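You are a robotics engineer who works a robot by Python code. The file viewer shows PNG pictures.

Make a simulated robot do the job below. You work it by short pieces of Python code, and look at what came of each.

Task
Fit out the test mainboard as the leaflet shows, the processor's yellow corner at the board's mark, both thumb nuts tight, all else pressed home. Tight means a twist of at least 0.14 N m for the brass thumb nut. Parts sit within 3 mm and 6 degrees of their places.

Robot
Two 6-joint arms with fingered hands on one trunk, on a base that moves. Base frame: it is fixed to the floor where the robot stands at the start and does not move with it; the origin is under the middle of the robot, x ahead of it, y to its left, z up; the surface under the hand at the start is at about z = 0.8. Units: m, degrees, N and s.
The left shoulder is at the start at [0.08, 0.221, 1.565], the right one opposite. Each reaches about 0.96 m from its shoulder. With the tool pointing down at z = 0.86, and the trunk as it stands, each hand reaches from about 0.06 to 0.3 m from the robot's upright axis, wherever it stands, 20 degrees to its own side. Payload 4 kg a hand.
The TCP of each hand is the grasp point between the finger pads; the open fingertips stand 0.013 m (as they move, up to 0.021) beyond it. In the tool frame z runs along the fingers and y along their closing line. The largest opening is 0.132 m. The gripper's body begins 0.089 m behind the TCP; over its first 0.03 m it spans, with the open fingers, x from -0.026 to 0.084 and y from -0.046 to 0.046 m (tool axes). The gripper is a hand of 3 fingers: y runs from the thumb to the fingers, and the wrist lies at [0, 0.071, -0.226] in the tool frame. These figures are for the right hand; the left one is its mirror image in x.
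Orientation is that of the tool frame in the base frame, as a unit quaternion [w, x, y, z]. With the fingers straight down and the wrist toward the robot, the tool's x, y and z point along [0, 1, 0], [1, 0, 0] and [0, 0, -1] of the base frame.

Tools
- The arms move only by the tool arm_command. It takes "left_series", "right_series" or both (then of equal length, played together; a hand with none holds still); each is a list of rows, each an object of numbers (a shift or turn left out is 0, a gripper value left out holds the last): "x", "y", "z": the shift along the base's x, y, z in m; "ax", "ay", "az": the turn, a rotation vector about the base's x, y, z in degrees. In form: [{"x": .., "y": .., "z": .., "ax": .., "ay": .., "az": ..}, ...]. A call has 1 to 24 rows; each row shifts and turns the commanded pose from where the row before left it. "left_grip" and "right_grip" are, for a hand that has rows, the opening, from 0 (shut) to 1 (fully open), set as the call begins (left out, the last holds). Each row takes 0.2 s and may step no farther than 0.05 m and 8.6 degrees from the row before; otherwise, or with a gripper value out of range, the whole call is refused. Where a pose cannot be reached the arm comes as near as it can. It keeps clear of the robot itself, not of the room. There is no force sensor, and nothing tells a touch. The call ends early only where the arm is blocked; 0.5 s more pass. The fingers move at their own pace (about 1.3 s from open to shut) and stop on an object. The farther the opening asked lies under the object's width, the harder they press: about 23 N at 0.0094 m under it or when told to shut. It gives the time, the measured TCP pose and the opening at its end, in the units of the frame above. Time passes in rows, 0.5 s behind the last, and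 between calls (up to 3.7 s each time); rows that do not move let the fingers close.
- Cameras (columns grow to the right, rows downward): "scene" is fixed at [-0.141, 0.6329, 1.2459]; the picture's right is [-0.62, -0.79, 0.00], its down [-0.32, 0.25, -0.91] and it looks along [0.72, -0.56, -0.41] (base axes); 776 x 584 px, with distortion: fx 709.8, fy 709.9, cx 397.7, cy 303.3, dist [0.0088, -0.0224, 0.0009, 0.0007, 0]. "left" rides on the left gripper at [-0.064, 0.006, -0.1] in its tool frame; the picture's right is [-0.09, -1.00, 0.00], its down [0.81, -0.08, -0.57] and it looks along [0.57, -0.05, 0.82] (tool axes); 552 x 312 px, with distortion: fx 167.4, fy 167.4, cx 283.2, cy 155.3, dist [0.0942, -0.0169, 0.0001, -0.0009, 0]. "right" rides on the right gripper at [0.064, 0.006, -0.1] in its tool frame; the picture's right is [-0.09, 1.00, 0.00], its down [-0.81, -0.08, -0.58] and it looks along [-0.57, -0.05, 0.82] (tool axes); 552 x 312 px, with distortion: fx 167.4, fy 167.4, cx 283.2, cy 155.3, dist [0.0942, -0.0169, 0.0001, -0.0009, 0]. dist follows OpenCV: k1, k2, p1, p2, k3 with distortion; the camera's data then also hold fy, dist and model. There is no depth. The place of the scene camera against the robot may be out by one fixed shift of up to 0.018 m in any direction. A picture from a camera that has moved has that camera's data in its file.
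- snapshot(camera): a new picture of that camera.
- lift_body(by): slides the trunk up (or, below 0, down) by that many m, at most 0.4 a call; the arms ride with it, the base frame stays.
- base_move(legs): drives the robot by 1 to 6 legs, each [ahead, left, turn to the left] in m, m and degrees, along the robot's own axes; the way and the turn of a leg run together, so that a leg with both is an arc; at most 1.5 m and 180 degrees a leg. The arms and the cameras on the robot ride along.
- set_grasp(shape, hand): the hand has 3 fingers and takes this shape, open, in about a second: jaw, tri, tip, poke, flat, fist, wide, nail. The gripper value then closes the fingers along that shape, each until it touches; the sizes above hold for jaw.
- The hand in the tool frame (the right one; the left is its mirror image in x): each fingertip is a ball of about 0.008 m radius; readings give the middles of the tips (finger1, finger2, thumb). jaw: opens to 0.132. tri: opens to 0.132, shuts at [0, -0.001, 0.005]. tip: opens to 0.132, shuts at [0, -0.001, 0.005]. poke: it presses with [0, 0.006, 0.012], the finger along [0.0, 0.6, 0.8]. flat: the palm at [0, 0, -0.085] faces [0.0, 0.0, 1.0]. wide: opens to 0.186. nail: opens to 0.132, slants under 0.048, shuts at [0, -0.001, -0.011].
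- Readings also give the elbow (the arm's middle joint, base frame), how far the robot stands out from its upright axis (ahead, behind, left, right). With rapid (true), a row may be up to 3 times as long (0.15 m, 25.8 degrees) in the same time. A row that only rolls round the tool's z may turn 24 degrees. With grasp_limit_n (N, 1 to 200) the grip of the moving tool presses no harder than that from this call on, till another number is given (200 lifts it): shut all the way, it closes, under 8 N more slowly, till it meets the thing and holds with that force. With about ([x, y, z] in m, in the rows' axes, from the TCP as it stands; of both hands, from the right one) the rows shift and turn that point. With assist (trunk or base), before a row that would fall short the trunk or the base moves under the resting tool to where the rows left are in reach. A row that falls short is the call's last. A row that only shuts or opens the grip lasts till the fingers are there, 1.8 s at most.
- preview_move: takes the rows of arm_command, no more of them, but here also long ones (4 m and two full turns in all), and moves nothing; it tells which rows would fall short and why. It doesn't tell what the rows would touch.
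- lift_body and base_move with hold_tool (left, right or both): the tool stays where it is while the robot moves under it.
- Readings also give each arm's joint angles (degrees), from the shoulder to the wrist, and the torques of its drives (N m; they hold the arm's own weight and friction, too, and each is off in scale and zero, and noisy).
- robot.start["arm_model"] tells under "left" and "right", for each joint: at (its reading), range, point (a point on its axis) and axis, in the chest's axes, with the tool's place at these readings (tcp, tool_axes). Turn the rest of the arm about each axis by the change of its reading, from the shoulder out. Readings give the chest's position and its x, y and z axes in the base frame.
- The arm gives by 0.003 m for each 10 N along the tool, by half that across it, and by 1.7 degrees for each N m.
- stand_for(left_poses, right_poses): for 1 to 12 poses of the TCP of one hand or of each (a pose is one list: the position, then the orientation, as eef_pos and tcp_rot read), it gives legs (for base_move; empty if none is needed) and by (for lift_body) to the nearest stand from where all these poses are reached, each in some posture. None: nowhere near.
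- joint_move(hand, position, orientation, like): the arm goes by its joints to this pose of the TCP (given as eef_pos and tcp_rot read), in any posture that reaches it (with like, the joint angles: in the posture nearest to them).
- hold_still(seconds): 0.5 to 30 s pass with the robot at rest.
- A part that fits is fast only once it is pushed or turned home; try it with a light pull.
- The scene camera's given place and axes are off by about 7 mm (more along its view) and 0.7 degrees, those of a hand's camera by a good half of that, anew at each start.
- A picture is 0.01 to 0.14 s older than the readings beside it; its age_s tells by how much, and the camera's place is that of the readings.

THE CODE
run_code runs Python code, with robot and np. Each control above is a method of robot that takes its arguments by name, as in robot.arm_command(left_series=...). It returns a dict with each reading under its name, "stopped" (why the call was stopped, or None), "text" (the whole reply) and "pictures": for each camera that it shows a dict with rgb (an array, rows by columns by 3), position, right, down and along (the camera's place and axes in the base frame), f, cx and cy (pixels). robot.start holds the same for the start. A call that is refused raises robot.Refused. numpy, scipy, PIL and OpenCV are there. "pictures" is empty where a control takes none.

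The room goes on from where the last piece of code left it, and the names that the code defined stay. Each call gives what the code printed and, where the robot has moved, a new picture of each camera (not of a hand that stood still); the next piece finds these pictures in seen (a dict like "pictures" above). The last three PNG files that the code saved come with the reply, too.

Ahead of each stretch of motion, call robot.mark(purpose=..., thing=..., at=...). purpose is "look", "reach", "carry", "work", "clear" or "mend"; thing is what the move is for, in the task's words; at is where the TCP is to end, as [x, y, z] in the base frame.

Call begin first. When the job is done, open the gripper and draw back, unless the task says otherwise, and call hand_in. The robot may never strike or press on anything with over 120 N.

Request:
begin()

```text
The code runs in /workdir/runs/start0.
time: 0.0
left_eef_pos: [0.5747, 0.4019, 1.0347]
left_tcp_rot: [0.103, 0.685, 0.685, 0.224]
left_width: 0.1318
left_shape: jaw
left_fingertips: [[-0.0119, 0.0734, 0.005], [0.0119, 0.074, 0.0051], [-0.0001, -0.0759, 0.0041]]
left_joint angles: [17.2, 14.9, 0.0, 90.5, -13.5, -114.8, -18.5]
left_joint torques: [0.45, 11.69, 0.03, 5.61, -0.2, 0.2, 0.27]
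left_elbow: [0.206, 0.26, 1.2136]
right_eef_pos: [0.6601, -0.1638, 1.0304]
right_tcp_rot: [-0.001, 0.707, 0.707, -0.001]
right_width: 0.1317
right_shape: jaw
right_fingertips: [[0.0129, 0.0739, 0.0057], [-0.0119, 0.074, 0.0053], [-0.0004, -0.0746, 0.0043]]
right_joint angles: [-4.9, 54.4, 0.0, 21.6, 3.5, -115.7, 5.3]
right_joint torques: [1.28, 24.34, 0.24, 4.85, 0.16, -0.64, -0.25]
right_elbow: [0.4054, -0.1914, 1.3778]
trunk travel left (down, up): [-0.818, 0.022]
robot x, y, heading: [-0.0013, -0.0026, -0.2]
stands out: [0.789, 0.29, 0.424, 0.298]
chest position: [0.0057, 0.001, 1.5659]
chest axes: [[1.0, 0.0, -0.0033], [0.0, 1.0, -0.0005], [0.0033, 0.0005, 1.0]]
at 0 s; pictures: scene, right, left
```

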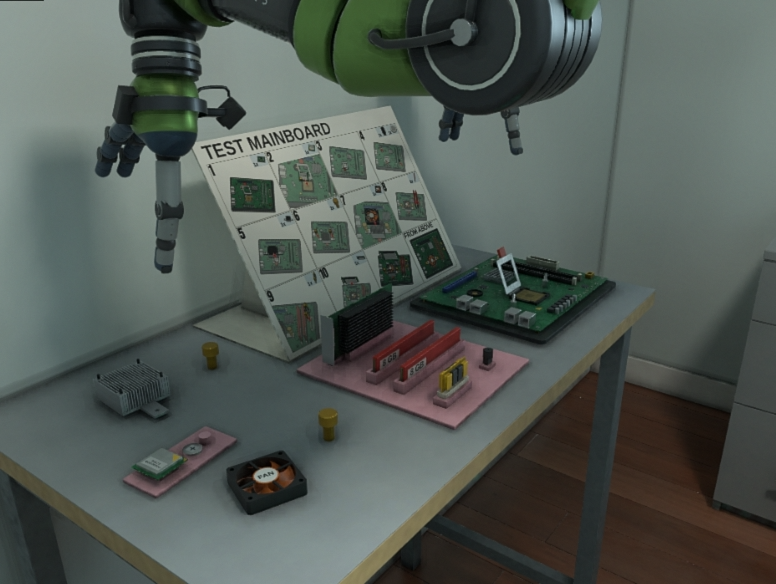

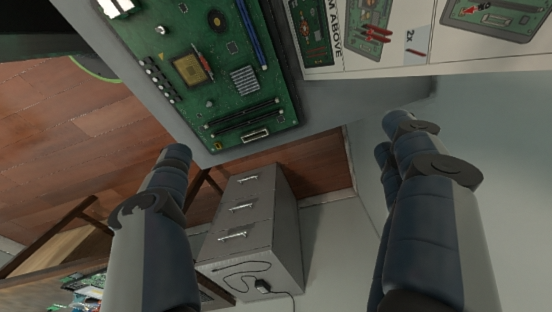

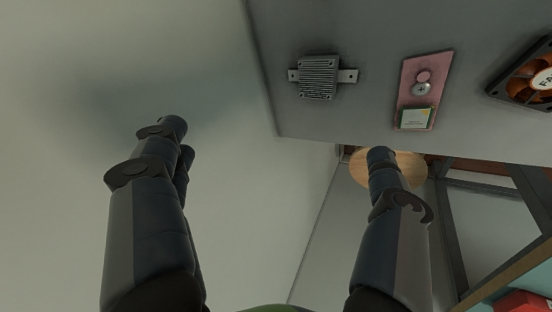

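```python
import numpy as np, cv2, json
from PIL import Image
print(robot.start.keys())
for k,v in robot.start['pictures'].items():
    print(k,{a:(b if a!='rgb' else b.shape) for a,b in v.items()})
print(robot.start['arm_model'])
def crop(pic,box,s,name):
    im=pic['rgb'] if isinstance(pic,dict) else pic
    x0,y0,x1,y1=box
    c=cv2.resize(im[y0:y1,x0:x1],None,fx=s,fy=s,interpolation=cv2.INTER_CUBIC)
    Image.fromarray(c).save(name)
P0=robot.start['pictures']
crop(P0['scene'],(185,95,475,370),4,'a.png')
crop(P0['scene'],(400,235,630,350),5,'b.png')
crop(P0['scene'],(80,270,550,530),3,'c.png')
```

```text
dict_keys(['stopped', 'text', 'time', 'left_eef_pos', 'left_tcp_rot', 'left_width', 'left_shape', 'left_fingertips', 'left_joint angles', 'left_joint torques', 'left_elbow', 'right_eef_pos', 'right_tcp_rot', 'right_width', 'right_shape', 'right_fingertips', 'right_joint angles', 'right_joint torques', 'right_elbow', 'trunk travel left (down, up)', 'robot x, y, heading', 'stands out', 'chest position', 'chest axes', 'pictures', 'arm_model'])
scene {'position': array([-0.141 ,  0.6329,  1.2459]), 'right': array([-0.617, -0.787,  0.   ]), 'down': array([-0.3193,  0.2504, -0.914 ]), 'along': array([ 0.7193, -0.5639, -0.4058]), 'f': 709.8, 'cx': 397.7, 'cy': 303.3, 'fy': 709.9, 'dist': array([ 0.0088, -0.0224,  0.0009,  0.0007,  0.    ]), 'model': 'radial', 'age_s': 0.079, 'rgb': (584, 776, 3)}
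right {'position': array([ 0.6662, -0.0998,  1.1299]), 'right': array([ 0.9957, -0.0931, -0.0018]), 'down': array([-0.075 , -0.8135,  0.5768]), 'along': array([-0.0551, -0.5742, -0.8169]), 'f': 167.4, 'cx': 283.2, 'cy': 155.3, 'fy': 167.4, 'dist': array([ 0.0942, -0.0169,  0.0001, -0.0009,  0.    ]), 'model': 'radial', 'age_s': 0.043, 'rgb': (312, 552, 3)}
left {'position': array([0.5367, 0.3223, 1.1142]), 'right': array([-0.8842, -0.0521, -0.4643]), 'down': array([-0.3589,  0.7121,  0.6034]), 'along': array([ 0.2993,  0.7001, -0.6483]), 'f': 167.4, 'cx': 283.2, 'cy': 155.3, 'fy': 167.4, 'dist': array([ 0.0942, -0.0169,  0.0001, -0.0009,  0.    ]), 'model': 'radial', 'age_s': 0.021, 'rgb': (312, 552, 3)}
{'left': {'at': [17.23, 14.88, 0.0, 90.46, -13.47, -114.81, -18.52], 'range': [[-107.0, 107.0], [-66.0, 124.0], [0.0, 0.0], [2.0, 147.0], [-164.0, 164.0], [-115.0, 115.0], [-172.0, 172.0]], 'point': [[0.0745, 0.22, 0.1041], [0.0748, 0.22, 0.0005], [0.1028, 0.2286, -0.1081], [0.203, 0.2596, -0.3517], [0.3134, 0.2938, -0.359], [0.5274, 0.3602, -0.2968], [0.5118, 0.3709, -0.3642]], 'axis': [[-0.0033, -0.0005, 1.0], [0.2962, -0.9551, 0.0005], [0.0, 0.0, 0.0], [0.2962, -0.9551, 0.0005], [-0.9202, -0.2855, -0.2677], [0.3476, -0.9105, -0.224], [0.223, -0.1518, 0.9629]], 'slides': [False, False, False, False, False, False, False], 'tcp': [0.5672, 0.4002, -0.5263], 'tool_axes': [[-0.0403, 0.9855, 0.1646], [0.8894, -0.0397, 0.4553], [0.4553, 0.1648, -0.875]]}, 'right': {'at': [-4.93, 54.38, 0.0, 21.58, 3.5, -115.71, 5.31], 'range': [[-107.0, 107.0], [-66.0, 124.0], [0.0, 0.0], [2.0, 147.0], [-164.0, 164.0], [-115.0, 115.0], [-172.0, 172.0]], 'point': [[0.0745, -0.2217, 0.1039], [0.0748, -0.2216, 0.0003], [0.1661, -0.2137, -0.0649], [0.4011, -0.1934, -0.1862], [0.498, -0.1851, -0.2492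], [0.7229, -0.1656, -0.3049], [0.6782, -0.1656, -0.3588]], 'axis': [[0.0033, 0.0005, -1.0], [0.086, -0.9963, -0.0002], [0.0, 0.0, 0.0], [0.086, -0.9963, -0.0002], [0.9673, 0.0835, -0.2394], [0.0712, -0.9957, -0.0595], [-0.639, 0.0003, -0.7692]], 'slides': [False, False, False, False, False, False, False], 'tcp': [0.6533, -0.1655, -0.5309], 'tool_axes': [[0.0, 1.0, 0.0004], [1.0, 0.0, 0.005], [0.005, 0.0004, -1.0]]}}
at 0 s; pictures: a.png, b.png, c.png
```

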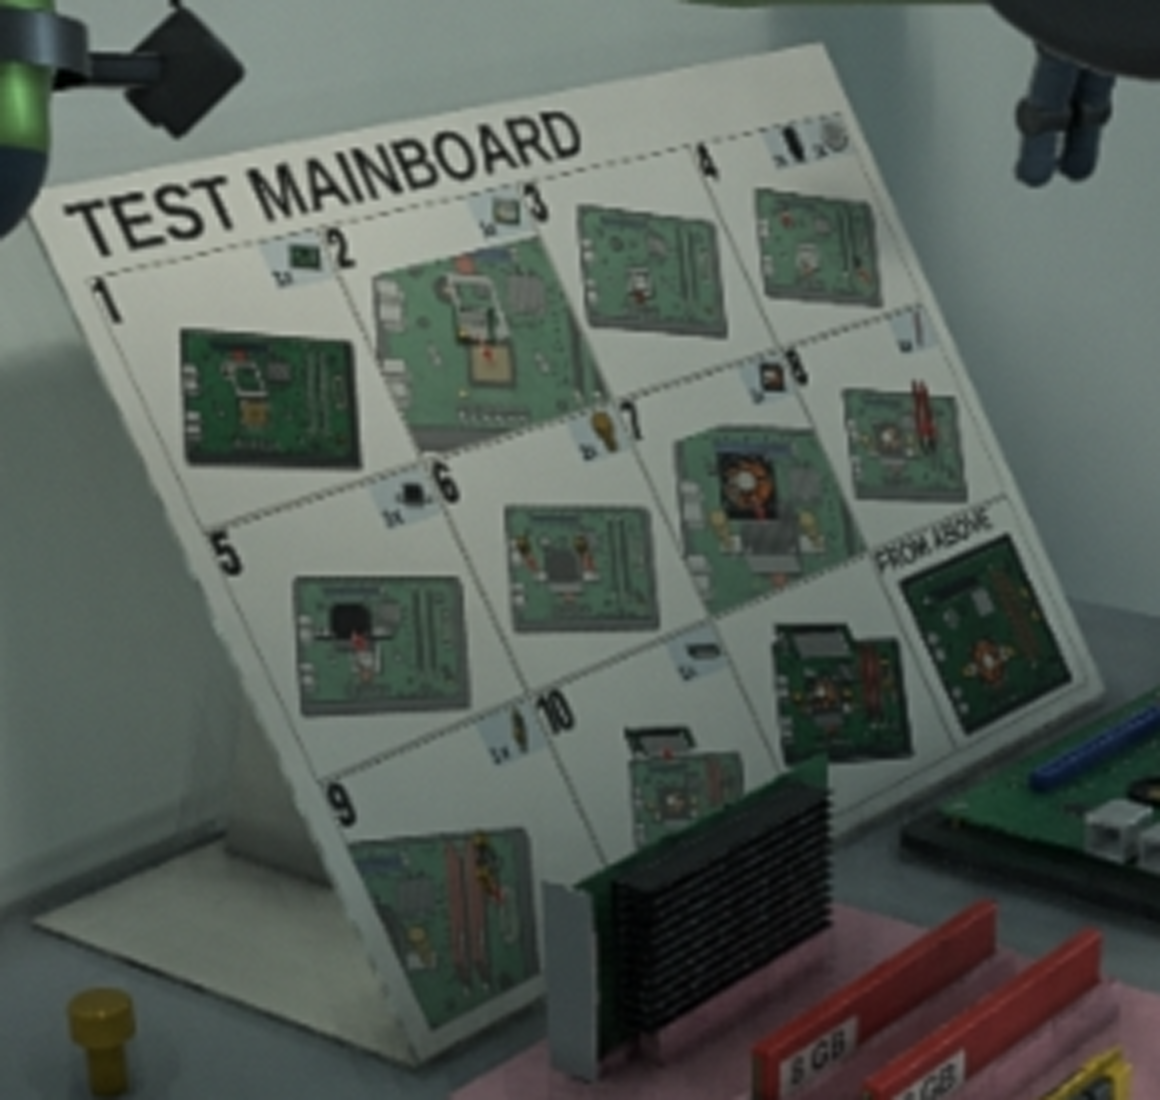

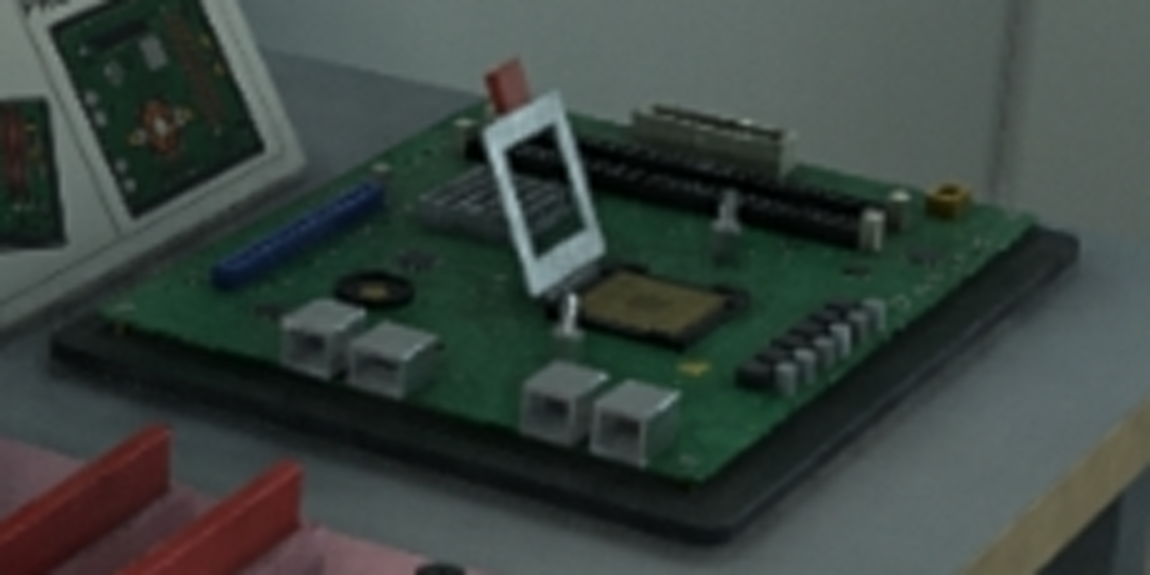

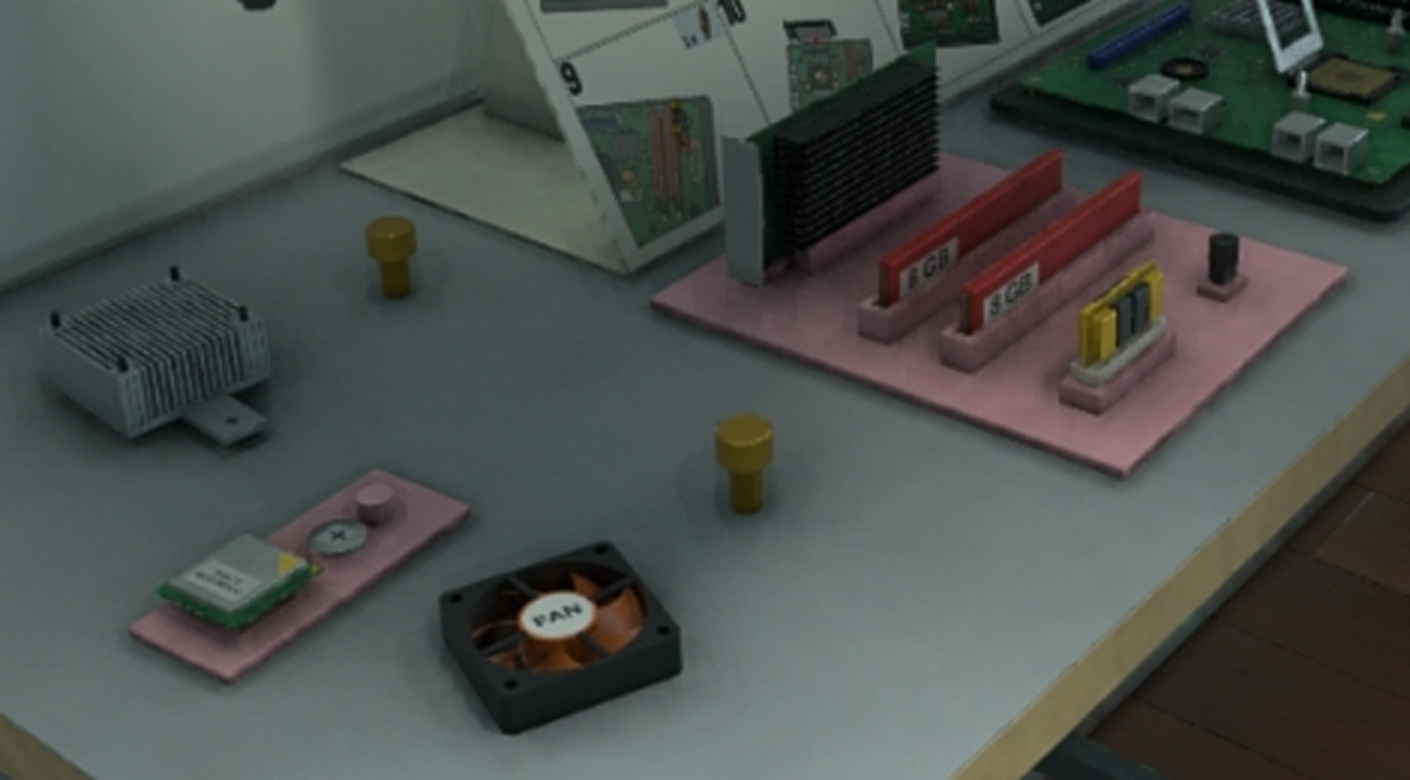

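```python
import time
def snap(cam,n=6):
    ims=[]
    for i in range(n):
        r=robot.snapshot(camera=cam)
        p=r['pictures'][cam]
        ims.append(p['rgb'].astype(np.float32))
    p=dict(p); p['f32']=np.mean(ims,0); p['rgb']=np.clip(p['f32']+0.5,0,255).astype(np.uint8)
    p['std']=float(np.std(ims,0).mean())
    return p
t=time.time()
S0=snap('scene',12); print(time.time()-t,S0['std'])
R0=snap('right',12); L0=snap('left',12); print(R0['std'],L0['std'])
print(robot.snapshot(camera='scene')['text'])
src=np.float32([[191,143],[391,106],[462,268],[290,361]])
W,H=1600,1250
M=cv2.getPerspectiveTransform(src,np.float32([[0,0],[W,0],[W,H],[0,H]]))
o=cv2.warpPerspective(S0['f32'],M,(W,H),flags=cv2.INTER_LANCZOS4)
Image.fromarray(np.clip(o*1.5,0,255).astype(np.uint8)).save('a.png')
crop(np.clip(R0['f32']*1.3,0,255).astype(np.uint8),(80,0,552,170),3.5,'b.png')
crop(np.clip(L0['f32']*1.5,0,255).astype(np.uint8),(270,20,552,150),5,'c.png')
```

```text
10.95359182357788 0.7304888367652893
4.043627738952637 3.467899799346924
taken
at 0 s; pictures: a.png, b.png, c.png
```

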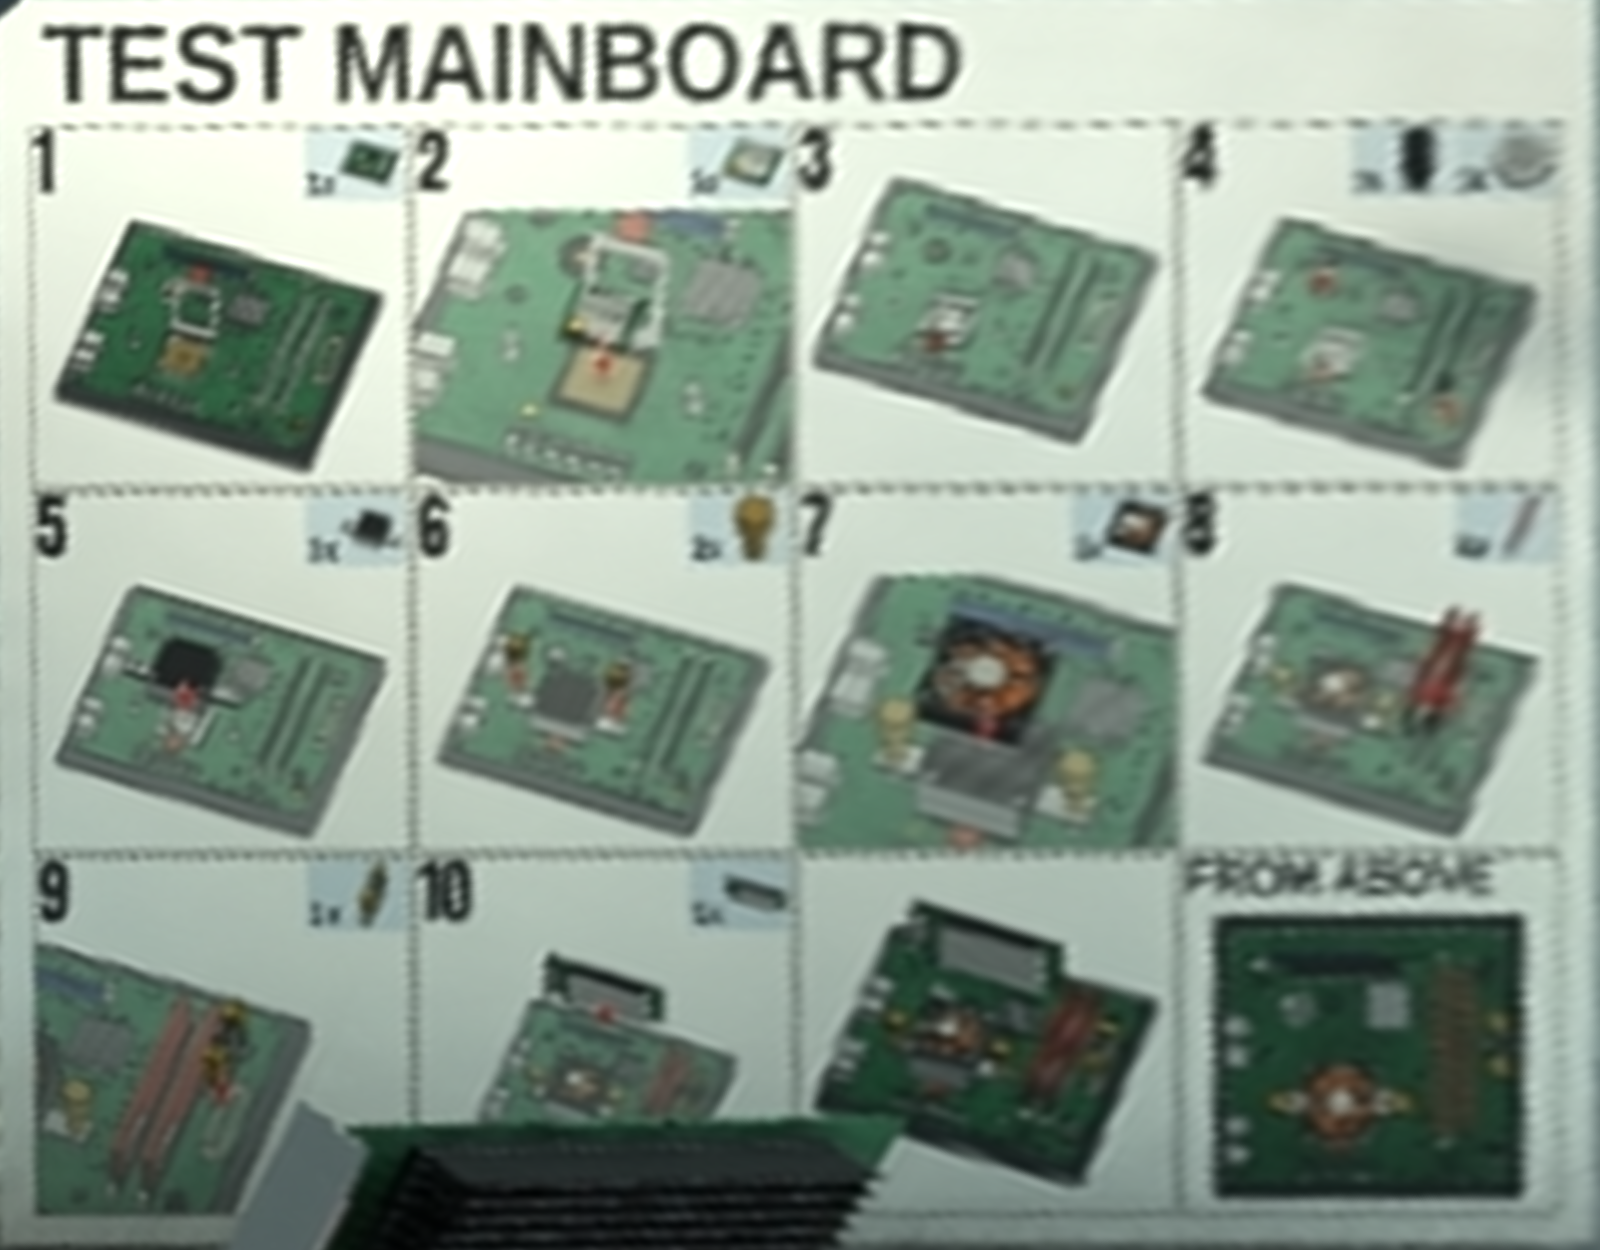

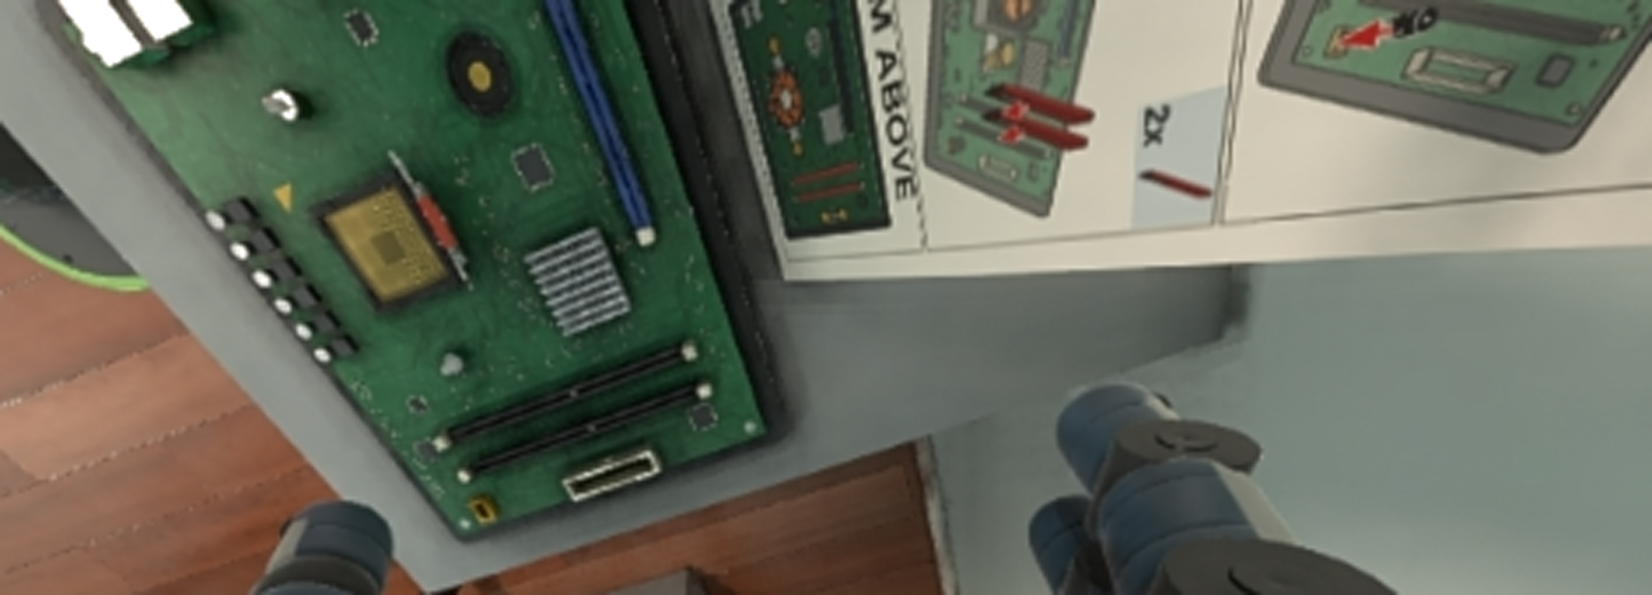

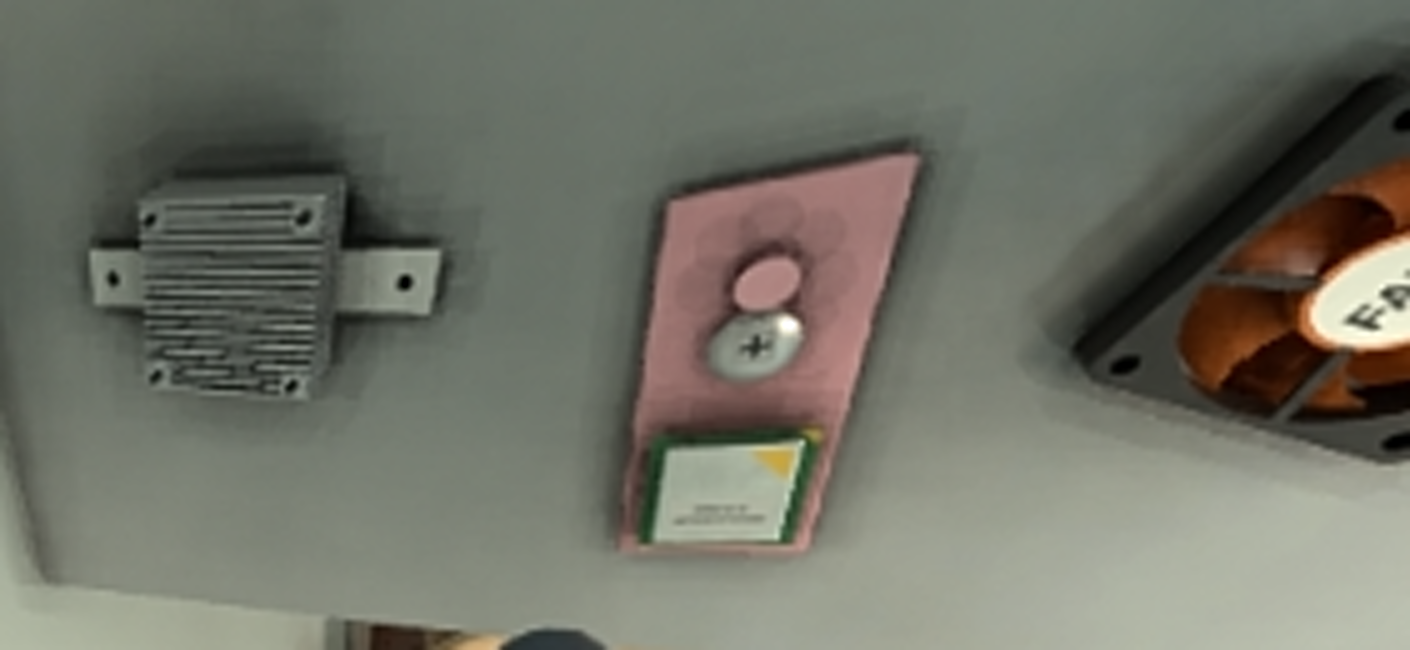

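```python
from scipy.spatial.transform import Rotation as Rot
from scipy.optimize import least_squares
np.set_printoptions(precision=4,suppress=True,linewidth=160)
def Kof(p): return np.array([[p['f'],0,p['cx']],[0,p.get('fy',p['f']),p['cy']],[0,0,1.]])
def Rof(p):
    R=np.array([p['right'],p['down'],p['along']],float).T
    u,s,vt=np.linalg.svd(R); return u@vt
def proj(p,X):
    X=np.atleast_2d(np.array(X,float)); c=(X-p['position'])@Rof(p)
    x=c[:,0]/c[:,2]; y=c[:,1]/c[:,2]; k1,k2,p1,p2,k3=p['dist']; r2=x*x+y*y
    d=1+k1*r2+k2*r2**2+k3*r2**3
    xd=x*d+2*p1*x*y+p2*(r2+2*x*x); yd=y*d+p1*(r2+2*y*y)+2*p2*x*y
    return np.stack([p['f']*xd+p['cx'],p.get('fy',p['f'])*yd+p['cy']],1)
def ray(p,uv):
    uv=np.atleast_2d(np.array(uv,float))
    n=cv2.undistortPointsIter(uv.reshape(-1,1,2),Kof(p),np.array(p['dist'],float),None,None,(3,100,1e-10)).reshape(-1,2)
    d=np.c_[n,np.ones(len(n))]@Rof(p).T
    return d/np.linalg.norm(d,axis=1,keepdims=True)
def onz(p,uv,z):
    d=ray(p,uv); t=(z-p['position'][2])/d[:,2]
    return np.squeeze(p['position']+d*t[:,None])
def tri(obs):
    A=np.zeros((3,3));b=np.zeros(3)
    for p,uv in obs:
        d=ray(p,uv)[0]; M=np.eye(3)-np.outer(d,d); A+=M; b+=M@p['position']
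    X=np.linalg.solve(A,b)
    return X,[ (proj(p,X)[0]-uv).round(1).tolist() for p,uv in obs]
def zoom(p,box,s,name,gain=1.3,pts=None,step=None,gamma=1.0):
    im=p['f32'] if 'f32' in p else p['rgb'].astype(np.float32)
    x0,y0,x1,y1=box
    M=np.array([[s,0,-(x0-0.5)*s-0.5],[0,s,-(y0-0.5)*s-0.5]],float)
    c=cv2.warpAffine(im,M,(int((x1-x0)*s),int((y1-y0)*s)),flags=cv2.INTER_CUBIC)
    c=np.clip(255*(np.clip(c,0,255)/255)**gamma*gain,0,255).astype(np.uint8).copy()
    if step is None: step=10 if s>=4 else 20
    H,W=c.shape[:2]
    for x in range((x0+step-1)//step*step,x1,step):
        X=int(round(M[0,0]*x+M[0,2])); cv2.line(c,(X,0),(X,8),(255,255,0),1); cv2.putText(c,str(x),(X-12,20),0,0.4,(255,255,0),1)
        for y in range((y0+step-1)//step*step,y1,step):
            Y=int(round(M[1,1]*y+M[1,2])); cv2.circle(c,(X,Y),1,(0,255,255),-1)
    for y in range((y0+step-1)//step*step,y1,step):
        Y=int(round(M[1,1]*y+M[1,2])); cv2.line(c,(0,Y),(8,Y),(255,255,0),1); cv2.putText(c,str(y),(10,Y+4),0,0.4,(255,255,0),1)
    if pts is not None:
        for q in np.atleast_2d(pts):
            X,Y=M@[q[0],q[1],1]; cv2.drawMarker(c,(int(round(X)),int(round(Y))),(255,0,255),cv2.MARKER_CROSS,9,1)
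    Image.fromarray(c).save(name)
zoom(S0,(85,345,245,505),8,'a.png',1.6)
zoom(L0,(280,40,460,140),8,'b.png',1.6)
zoom(S0,(290,280,540,430),6,'c.png',1.6)
```

```text
at 0 s; pictures: a.png, b.png, c.png
```

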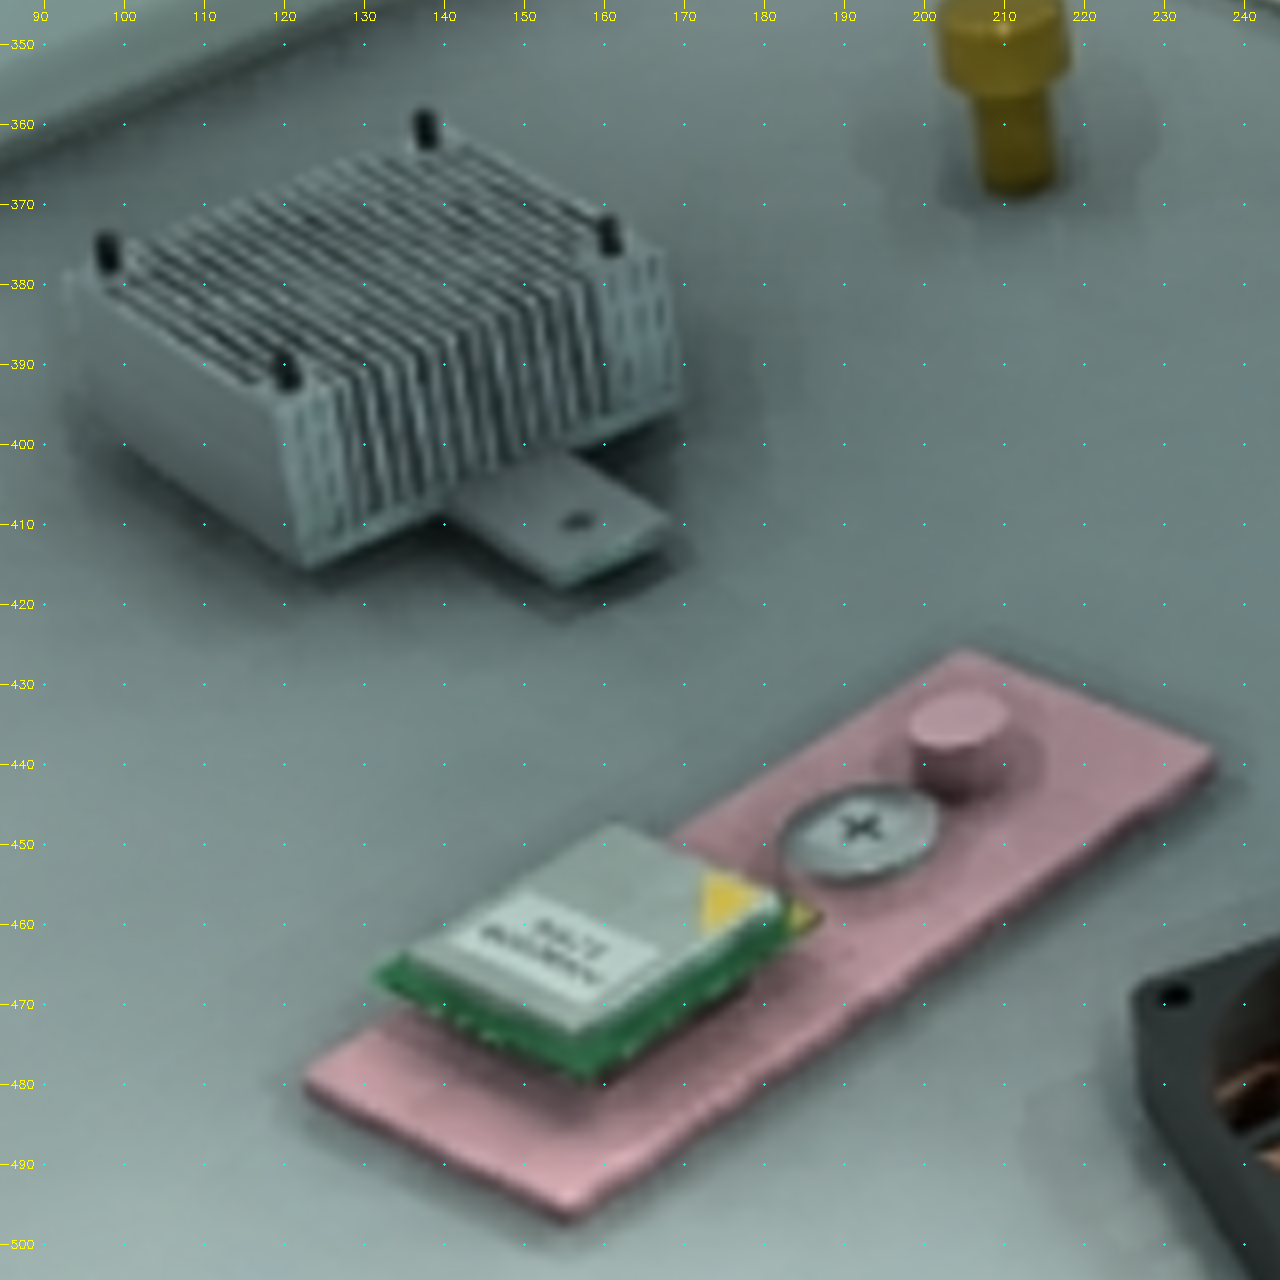

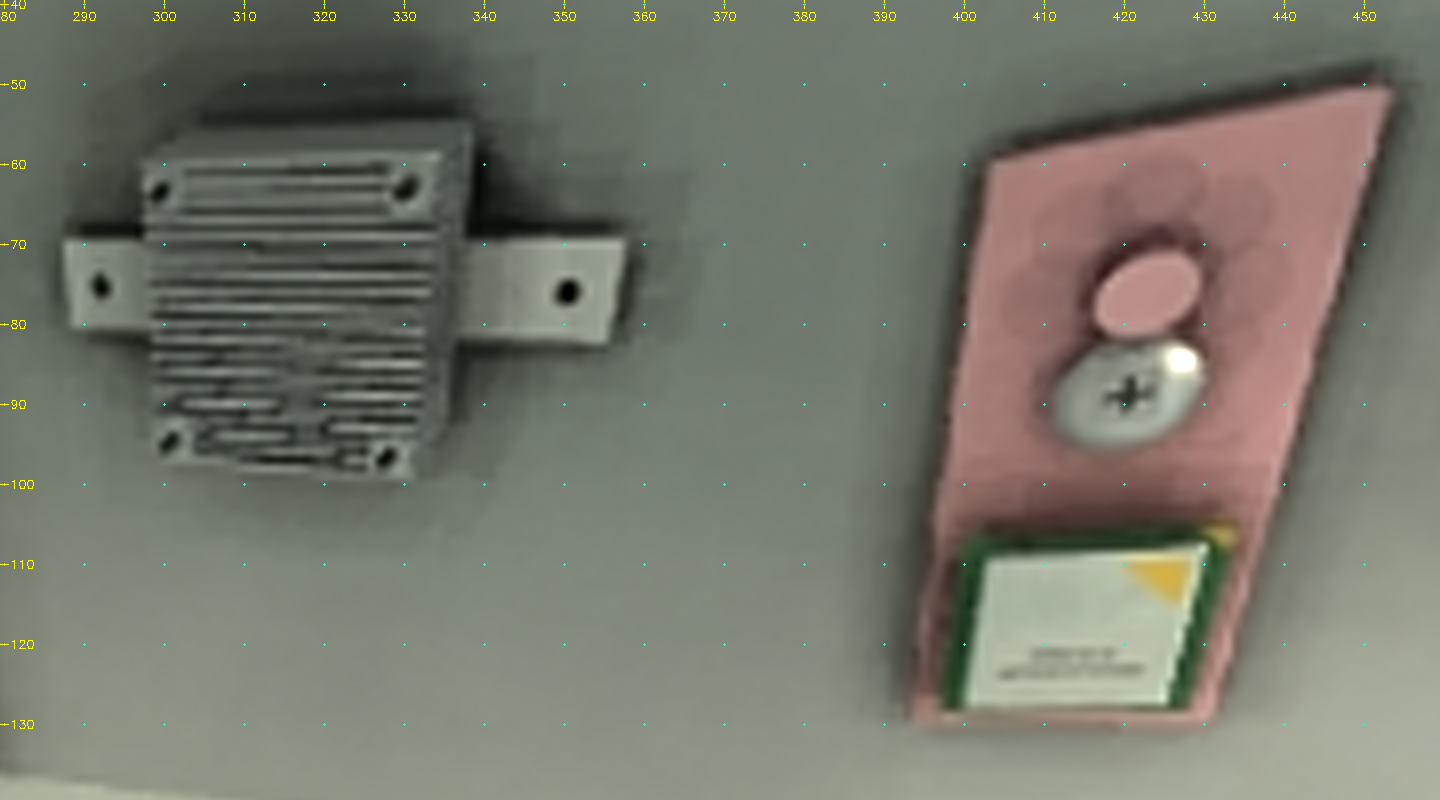

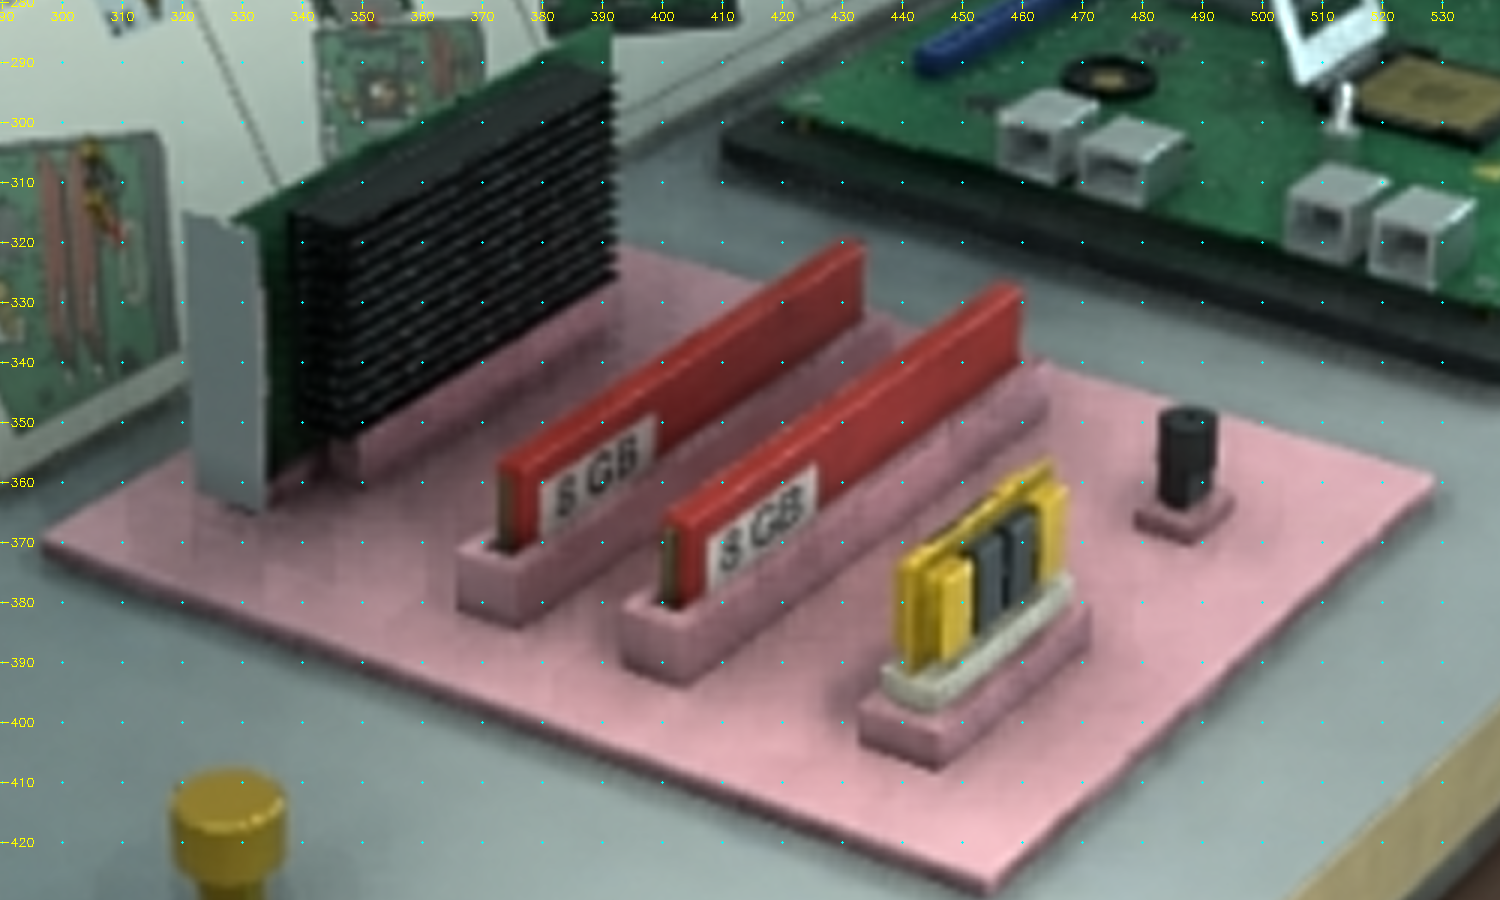

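```python
pairs={
 'cell':((192.2,447.9),(420.6,88.8)),
 'post':((204.3,434.2),(423,76.3)),
 'mat1':((205,425.5),(403.2,59.7)),
 'mat2':((236.5,438.5),(453.3,50)),
 'mat3':((155.5,496.3),(431,129.5)),
 'mat4':((122.5,479.3),(393.3,129.5)),
 'cpuY':((187,459),(434.5,104.8)),
 'ihs1':((161.3,447.3),(403,109.3)),
 'ihs3':((156.5,473.5),(425.2,127.6)),
 'ihs4':((134,464),(400,127.8)),
 'hs_hole':((156.7,409.6),(350.5,76)),
 'pinA':((137.7,361),(299.5,63.4)),
 'pinB':((160.7,374),(330.2,62.8)),
 'pinC':((120.3,391),(327.8,96.5)),
 'pinD':((98,376),(300.7,94.7)),
}
for k,(a,b) in pairs.items(): print(k,*tri([(S0,a),(L0,b)]))
zoom(S0,(405,240,625,350),7,'a.png',1.6)
zoom(R0,(90,0,315,160),7,'b.png',1.3)
zoom(S0,(215,395,355,525),8,'c.png',1.8)
```

```text
cell [0.4747 0.4208 0.8079] [[1.2, 0.0], [-1.0, 0.7]]
post [0.4818 0.4037 0.8139] [[1.0, 0.0], [-0.9, 0.7]]
mat1 [0.5116 0.3909 0.8039] [[0.9, 0.0], [-0.7, 0.7]]
mat2 [0.4676 0.3748 0.8039] [[0.7, -0.1], [-0.8, 0.6]]
mat3 [0.4298 0.4773 0.8022] [[1.7, 0.2], [-1.1, 0.7]]
mat4 [0.4743 0.4934 0.8025] [[1.9, 0.3], [-1.0, 0.8]]
cpuY [0.4506 0.4356 0.8145] [[1.5, 0.1], [-1.2, 0.8]]
ihs1 [0.4813 0.4496 0.8174] [[1.6, 0.2], [-1.1, 0.8]]
ihs3 [0.4426 0.4692 0.8173] [[1.8, 0.2], [-1.2, 0.8]]
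ihs4 [0.4706 0.4805 0.8169] [[2.6, 0.4], [-1.5, 1.1]]
hs_hole [0.5706 0.4218 0.8068] [[1.5, 0.3], [-0.8, 0.9]]
pinA [0.6511 0.4114 0.8313] [[1.4, 0.4], [-0.7, 0.9]]
pinB [0.6018 0.4018 0.8322] [[1.3, 0.3], [-0.7, 0.9]]
pinC [0.593  0.4515 0.8314] [[1.7, 0.5], [-0.8, 0.9]]
pinD [0.6422 0.4607 0.8316] [[1.8, 0.7], [-0.8, 0.9]]
at 0 s; pictures: a.png, b.png, c.png
```

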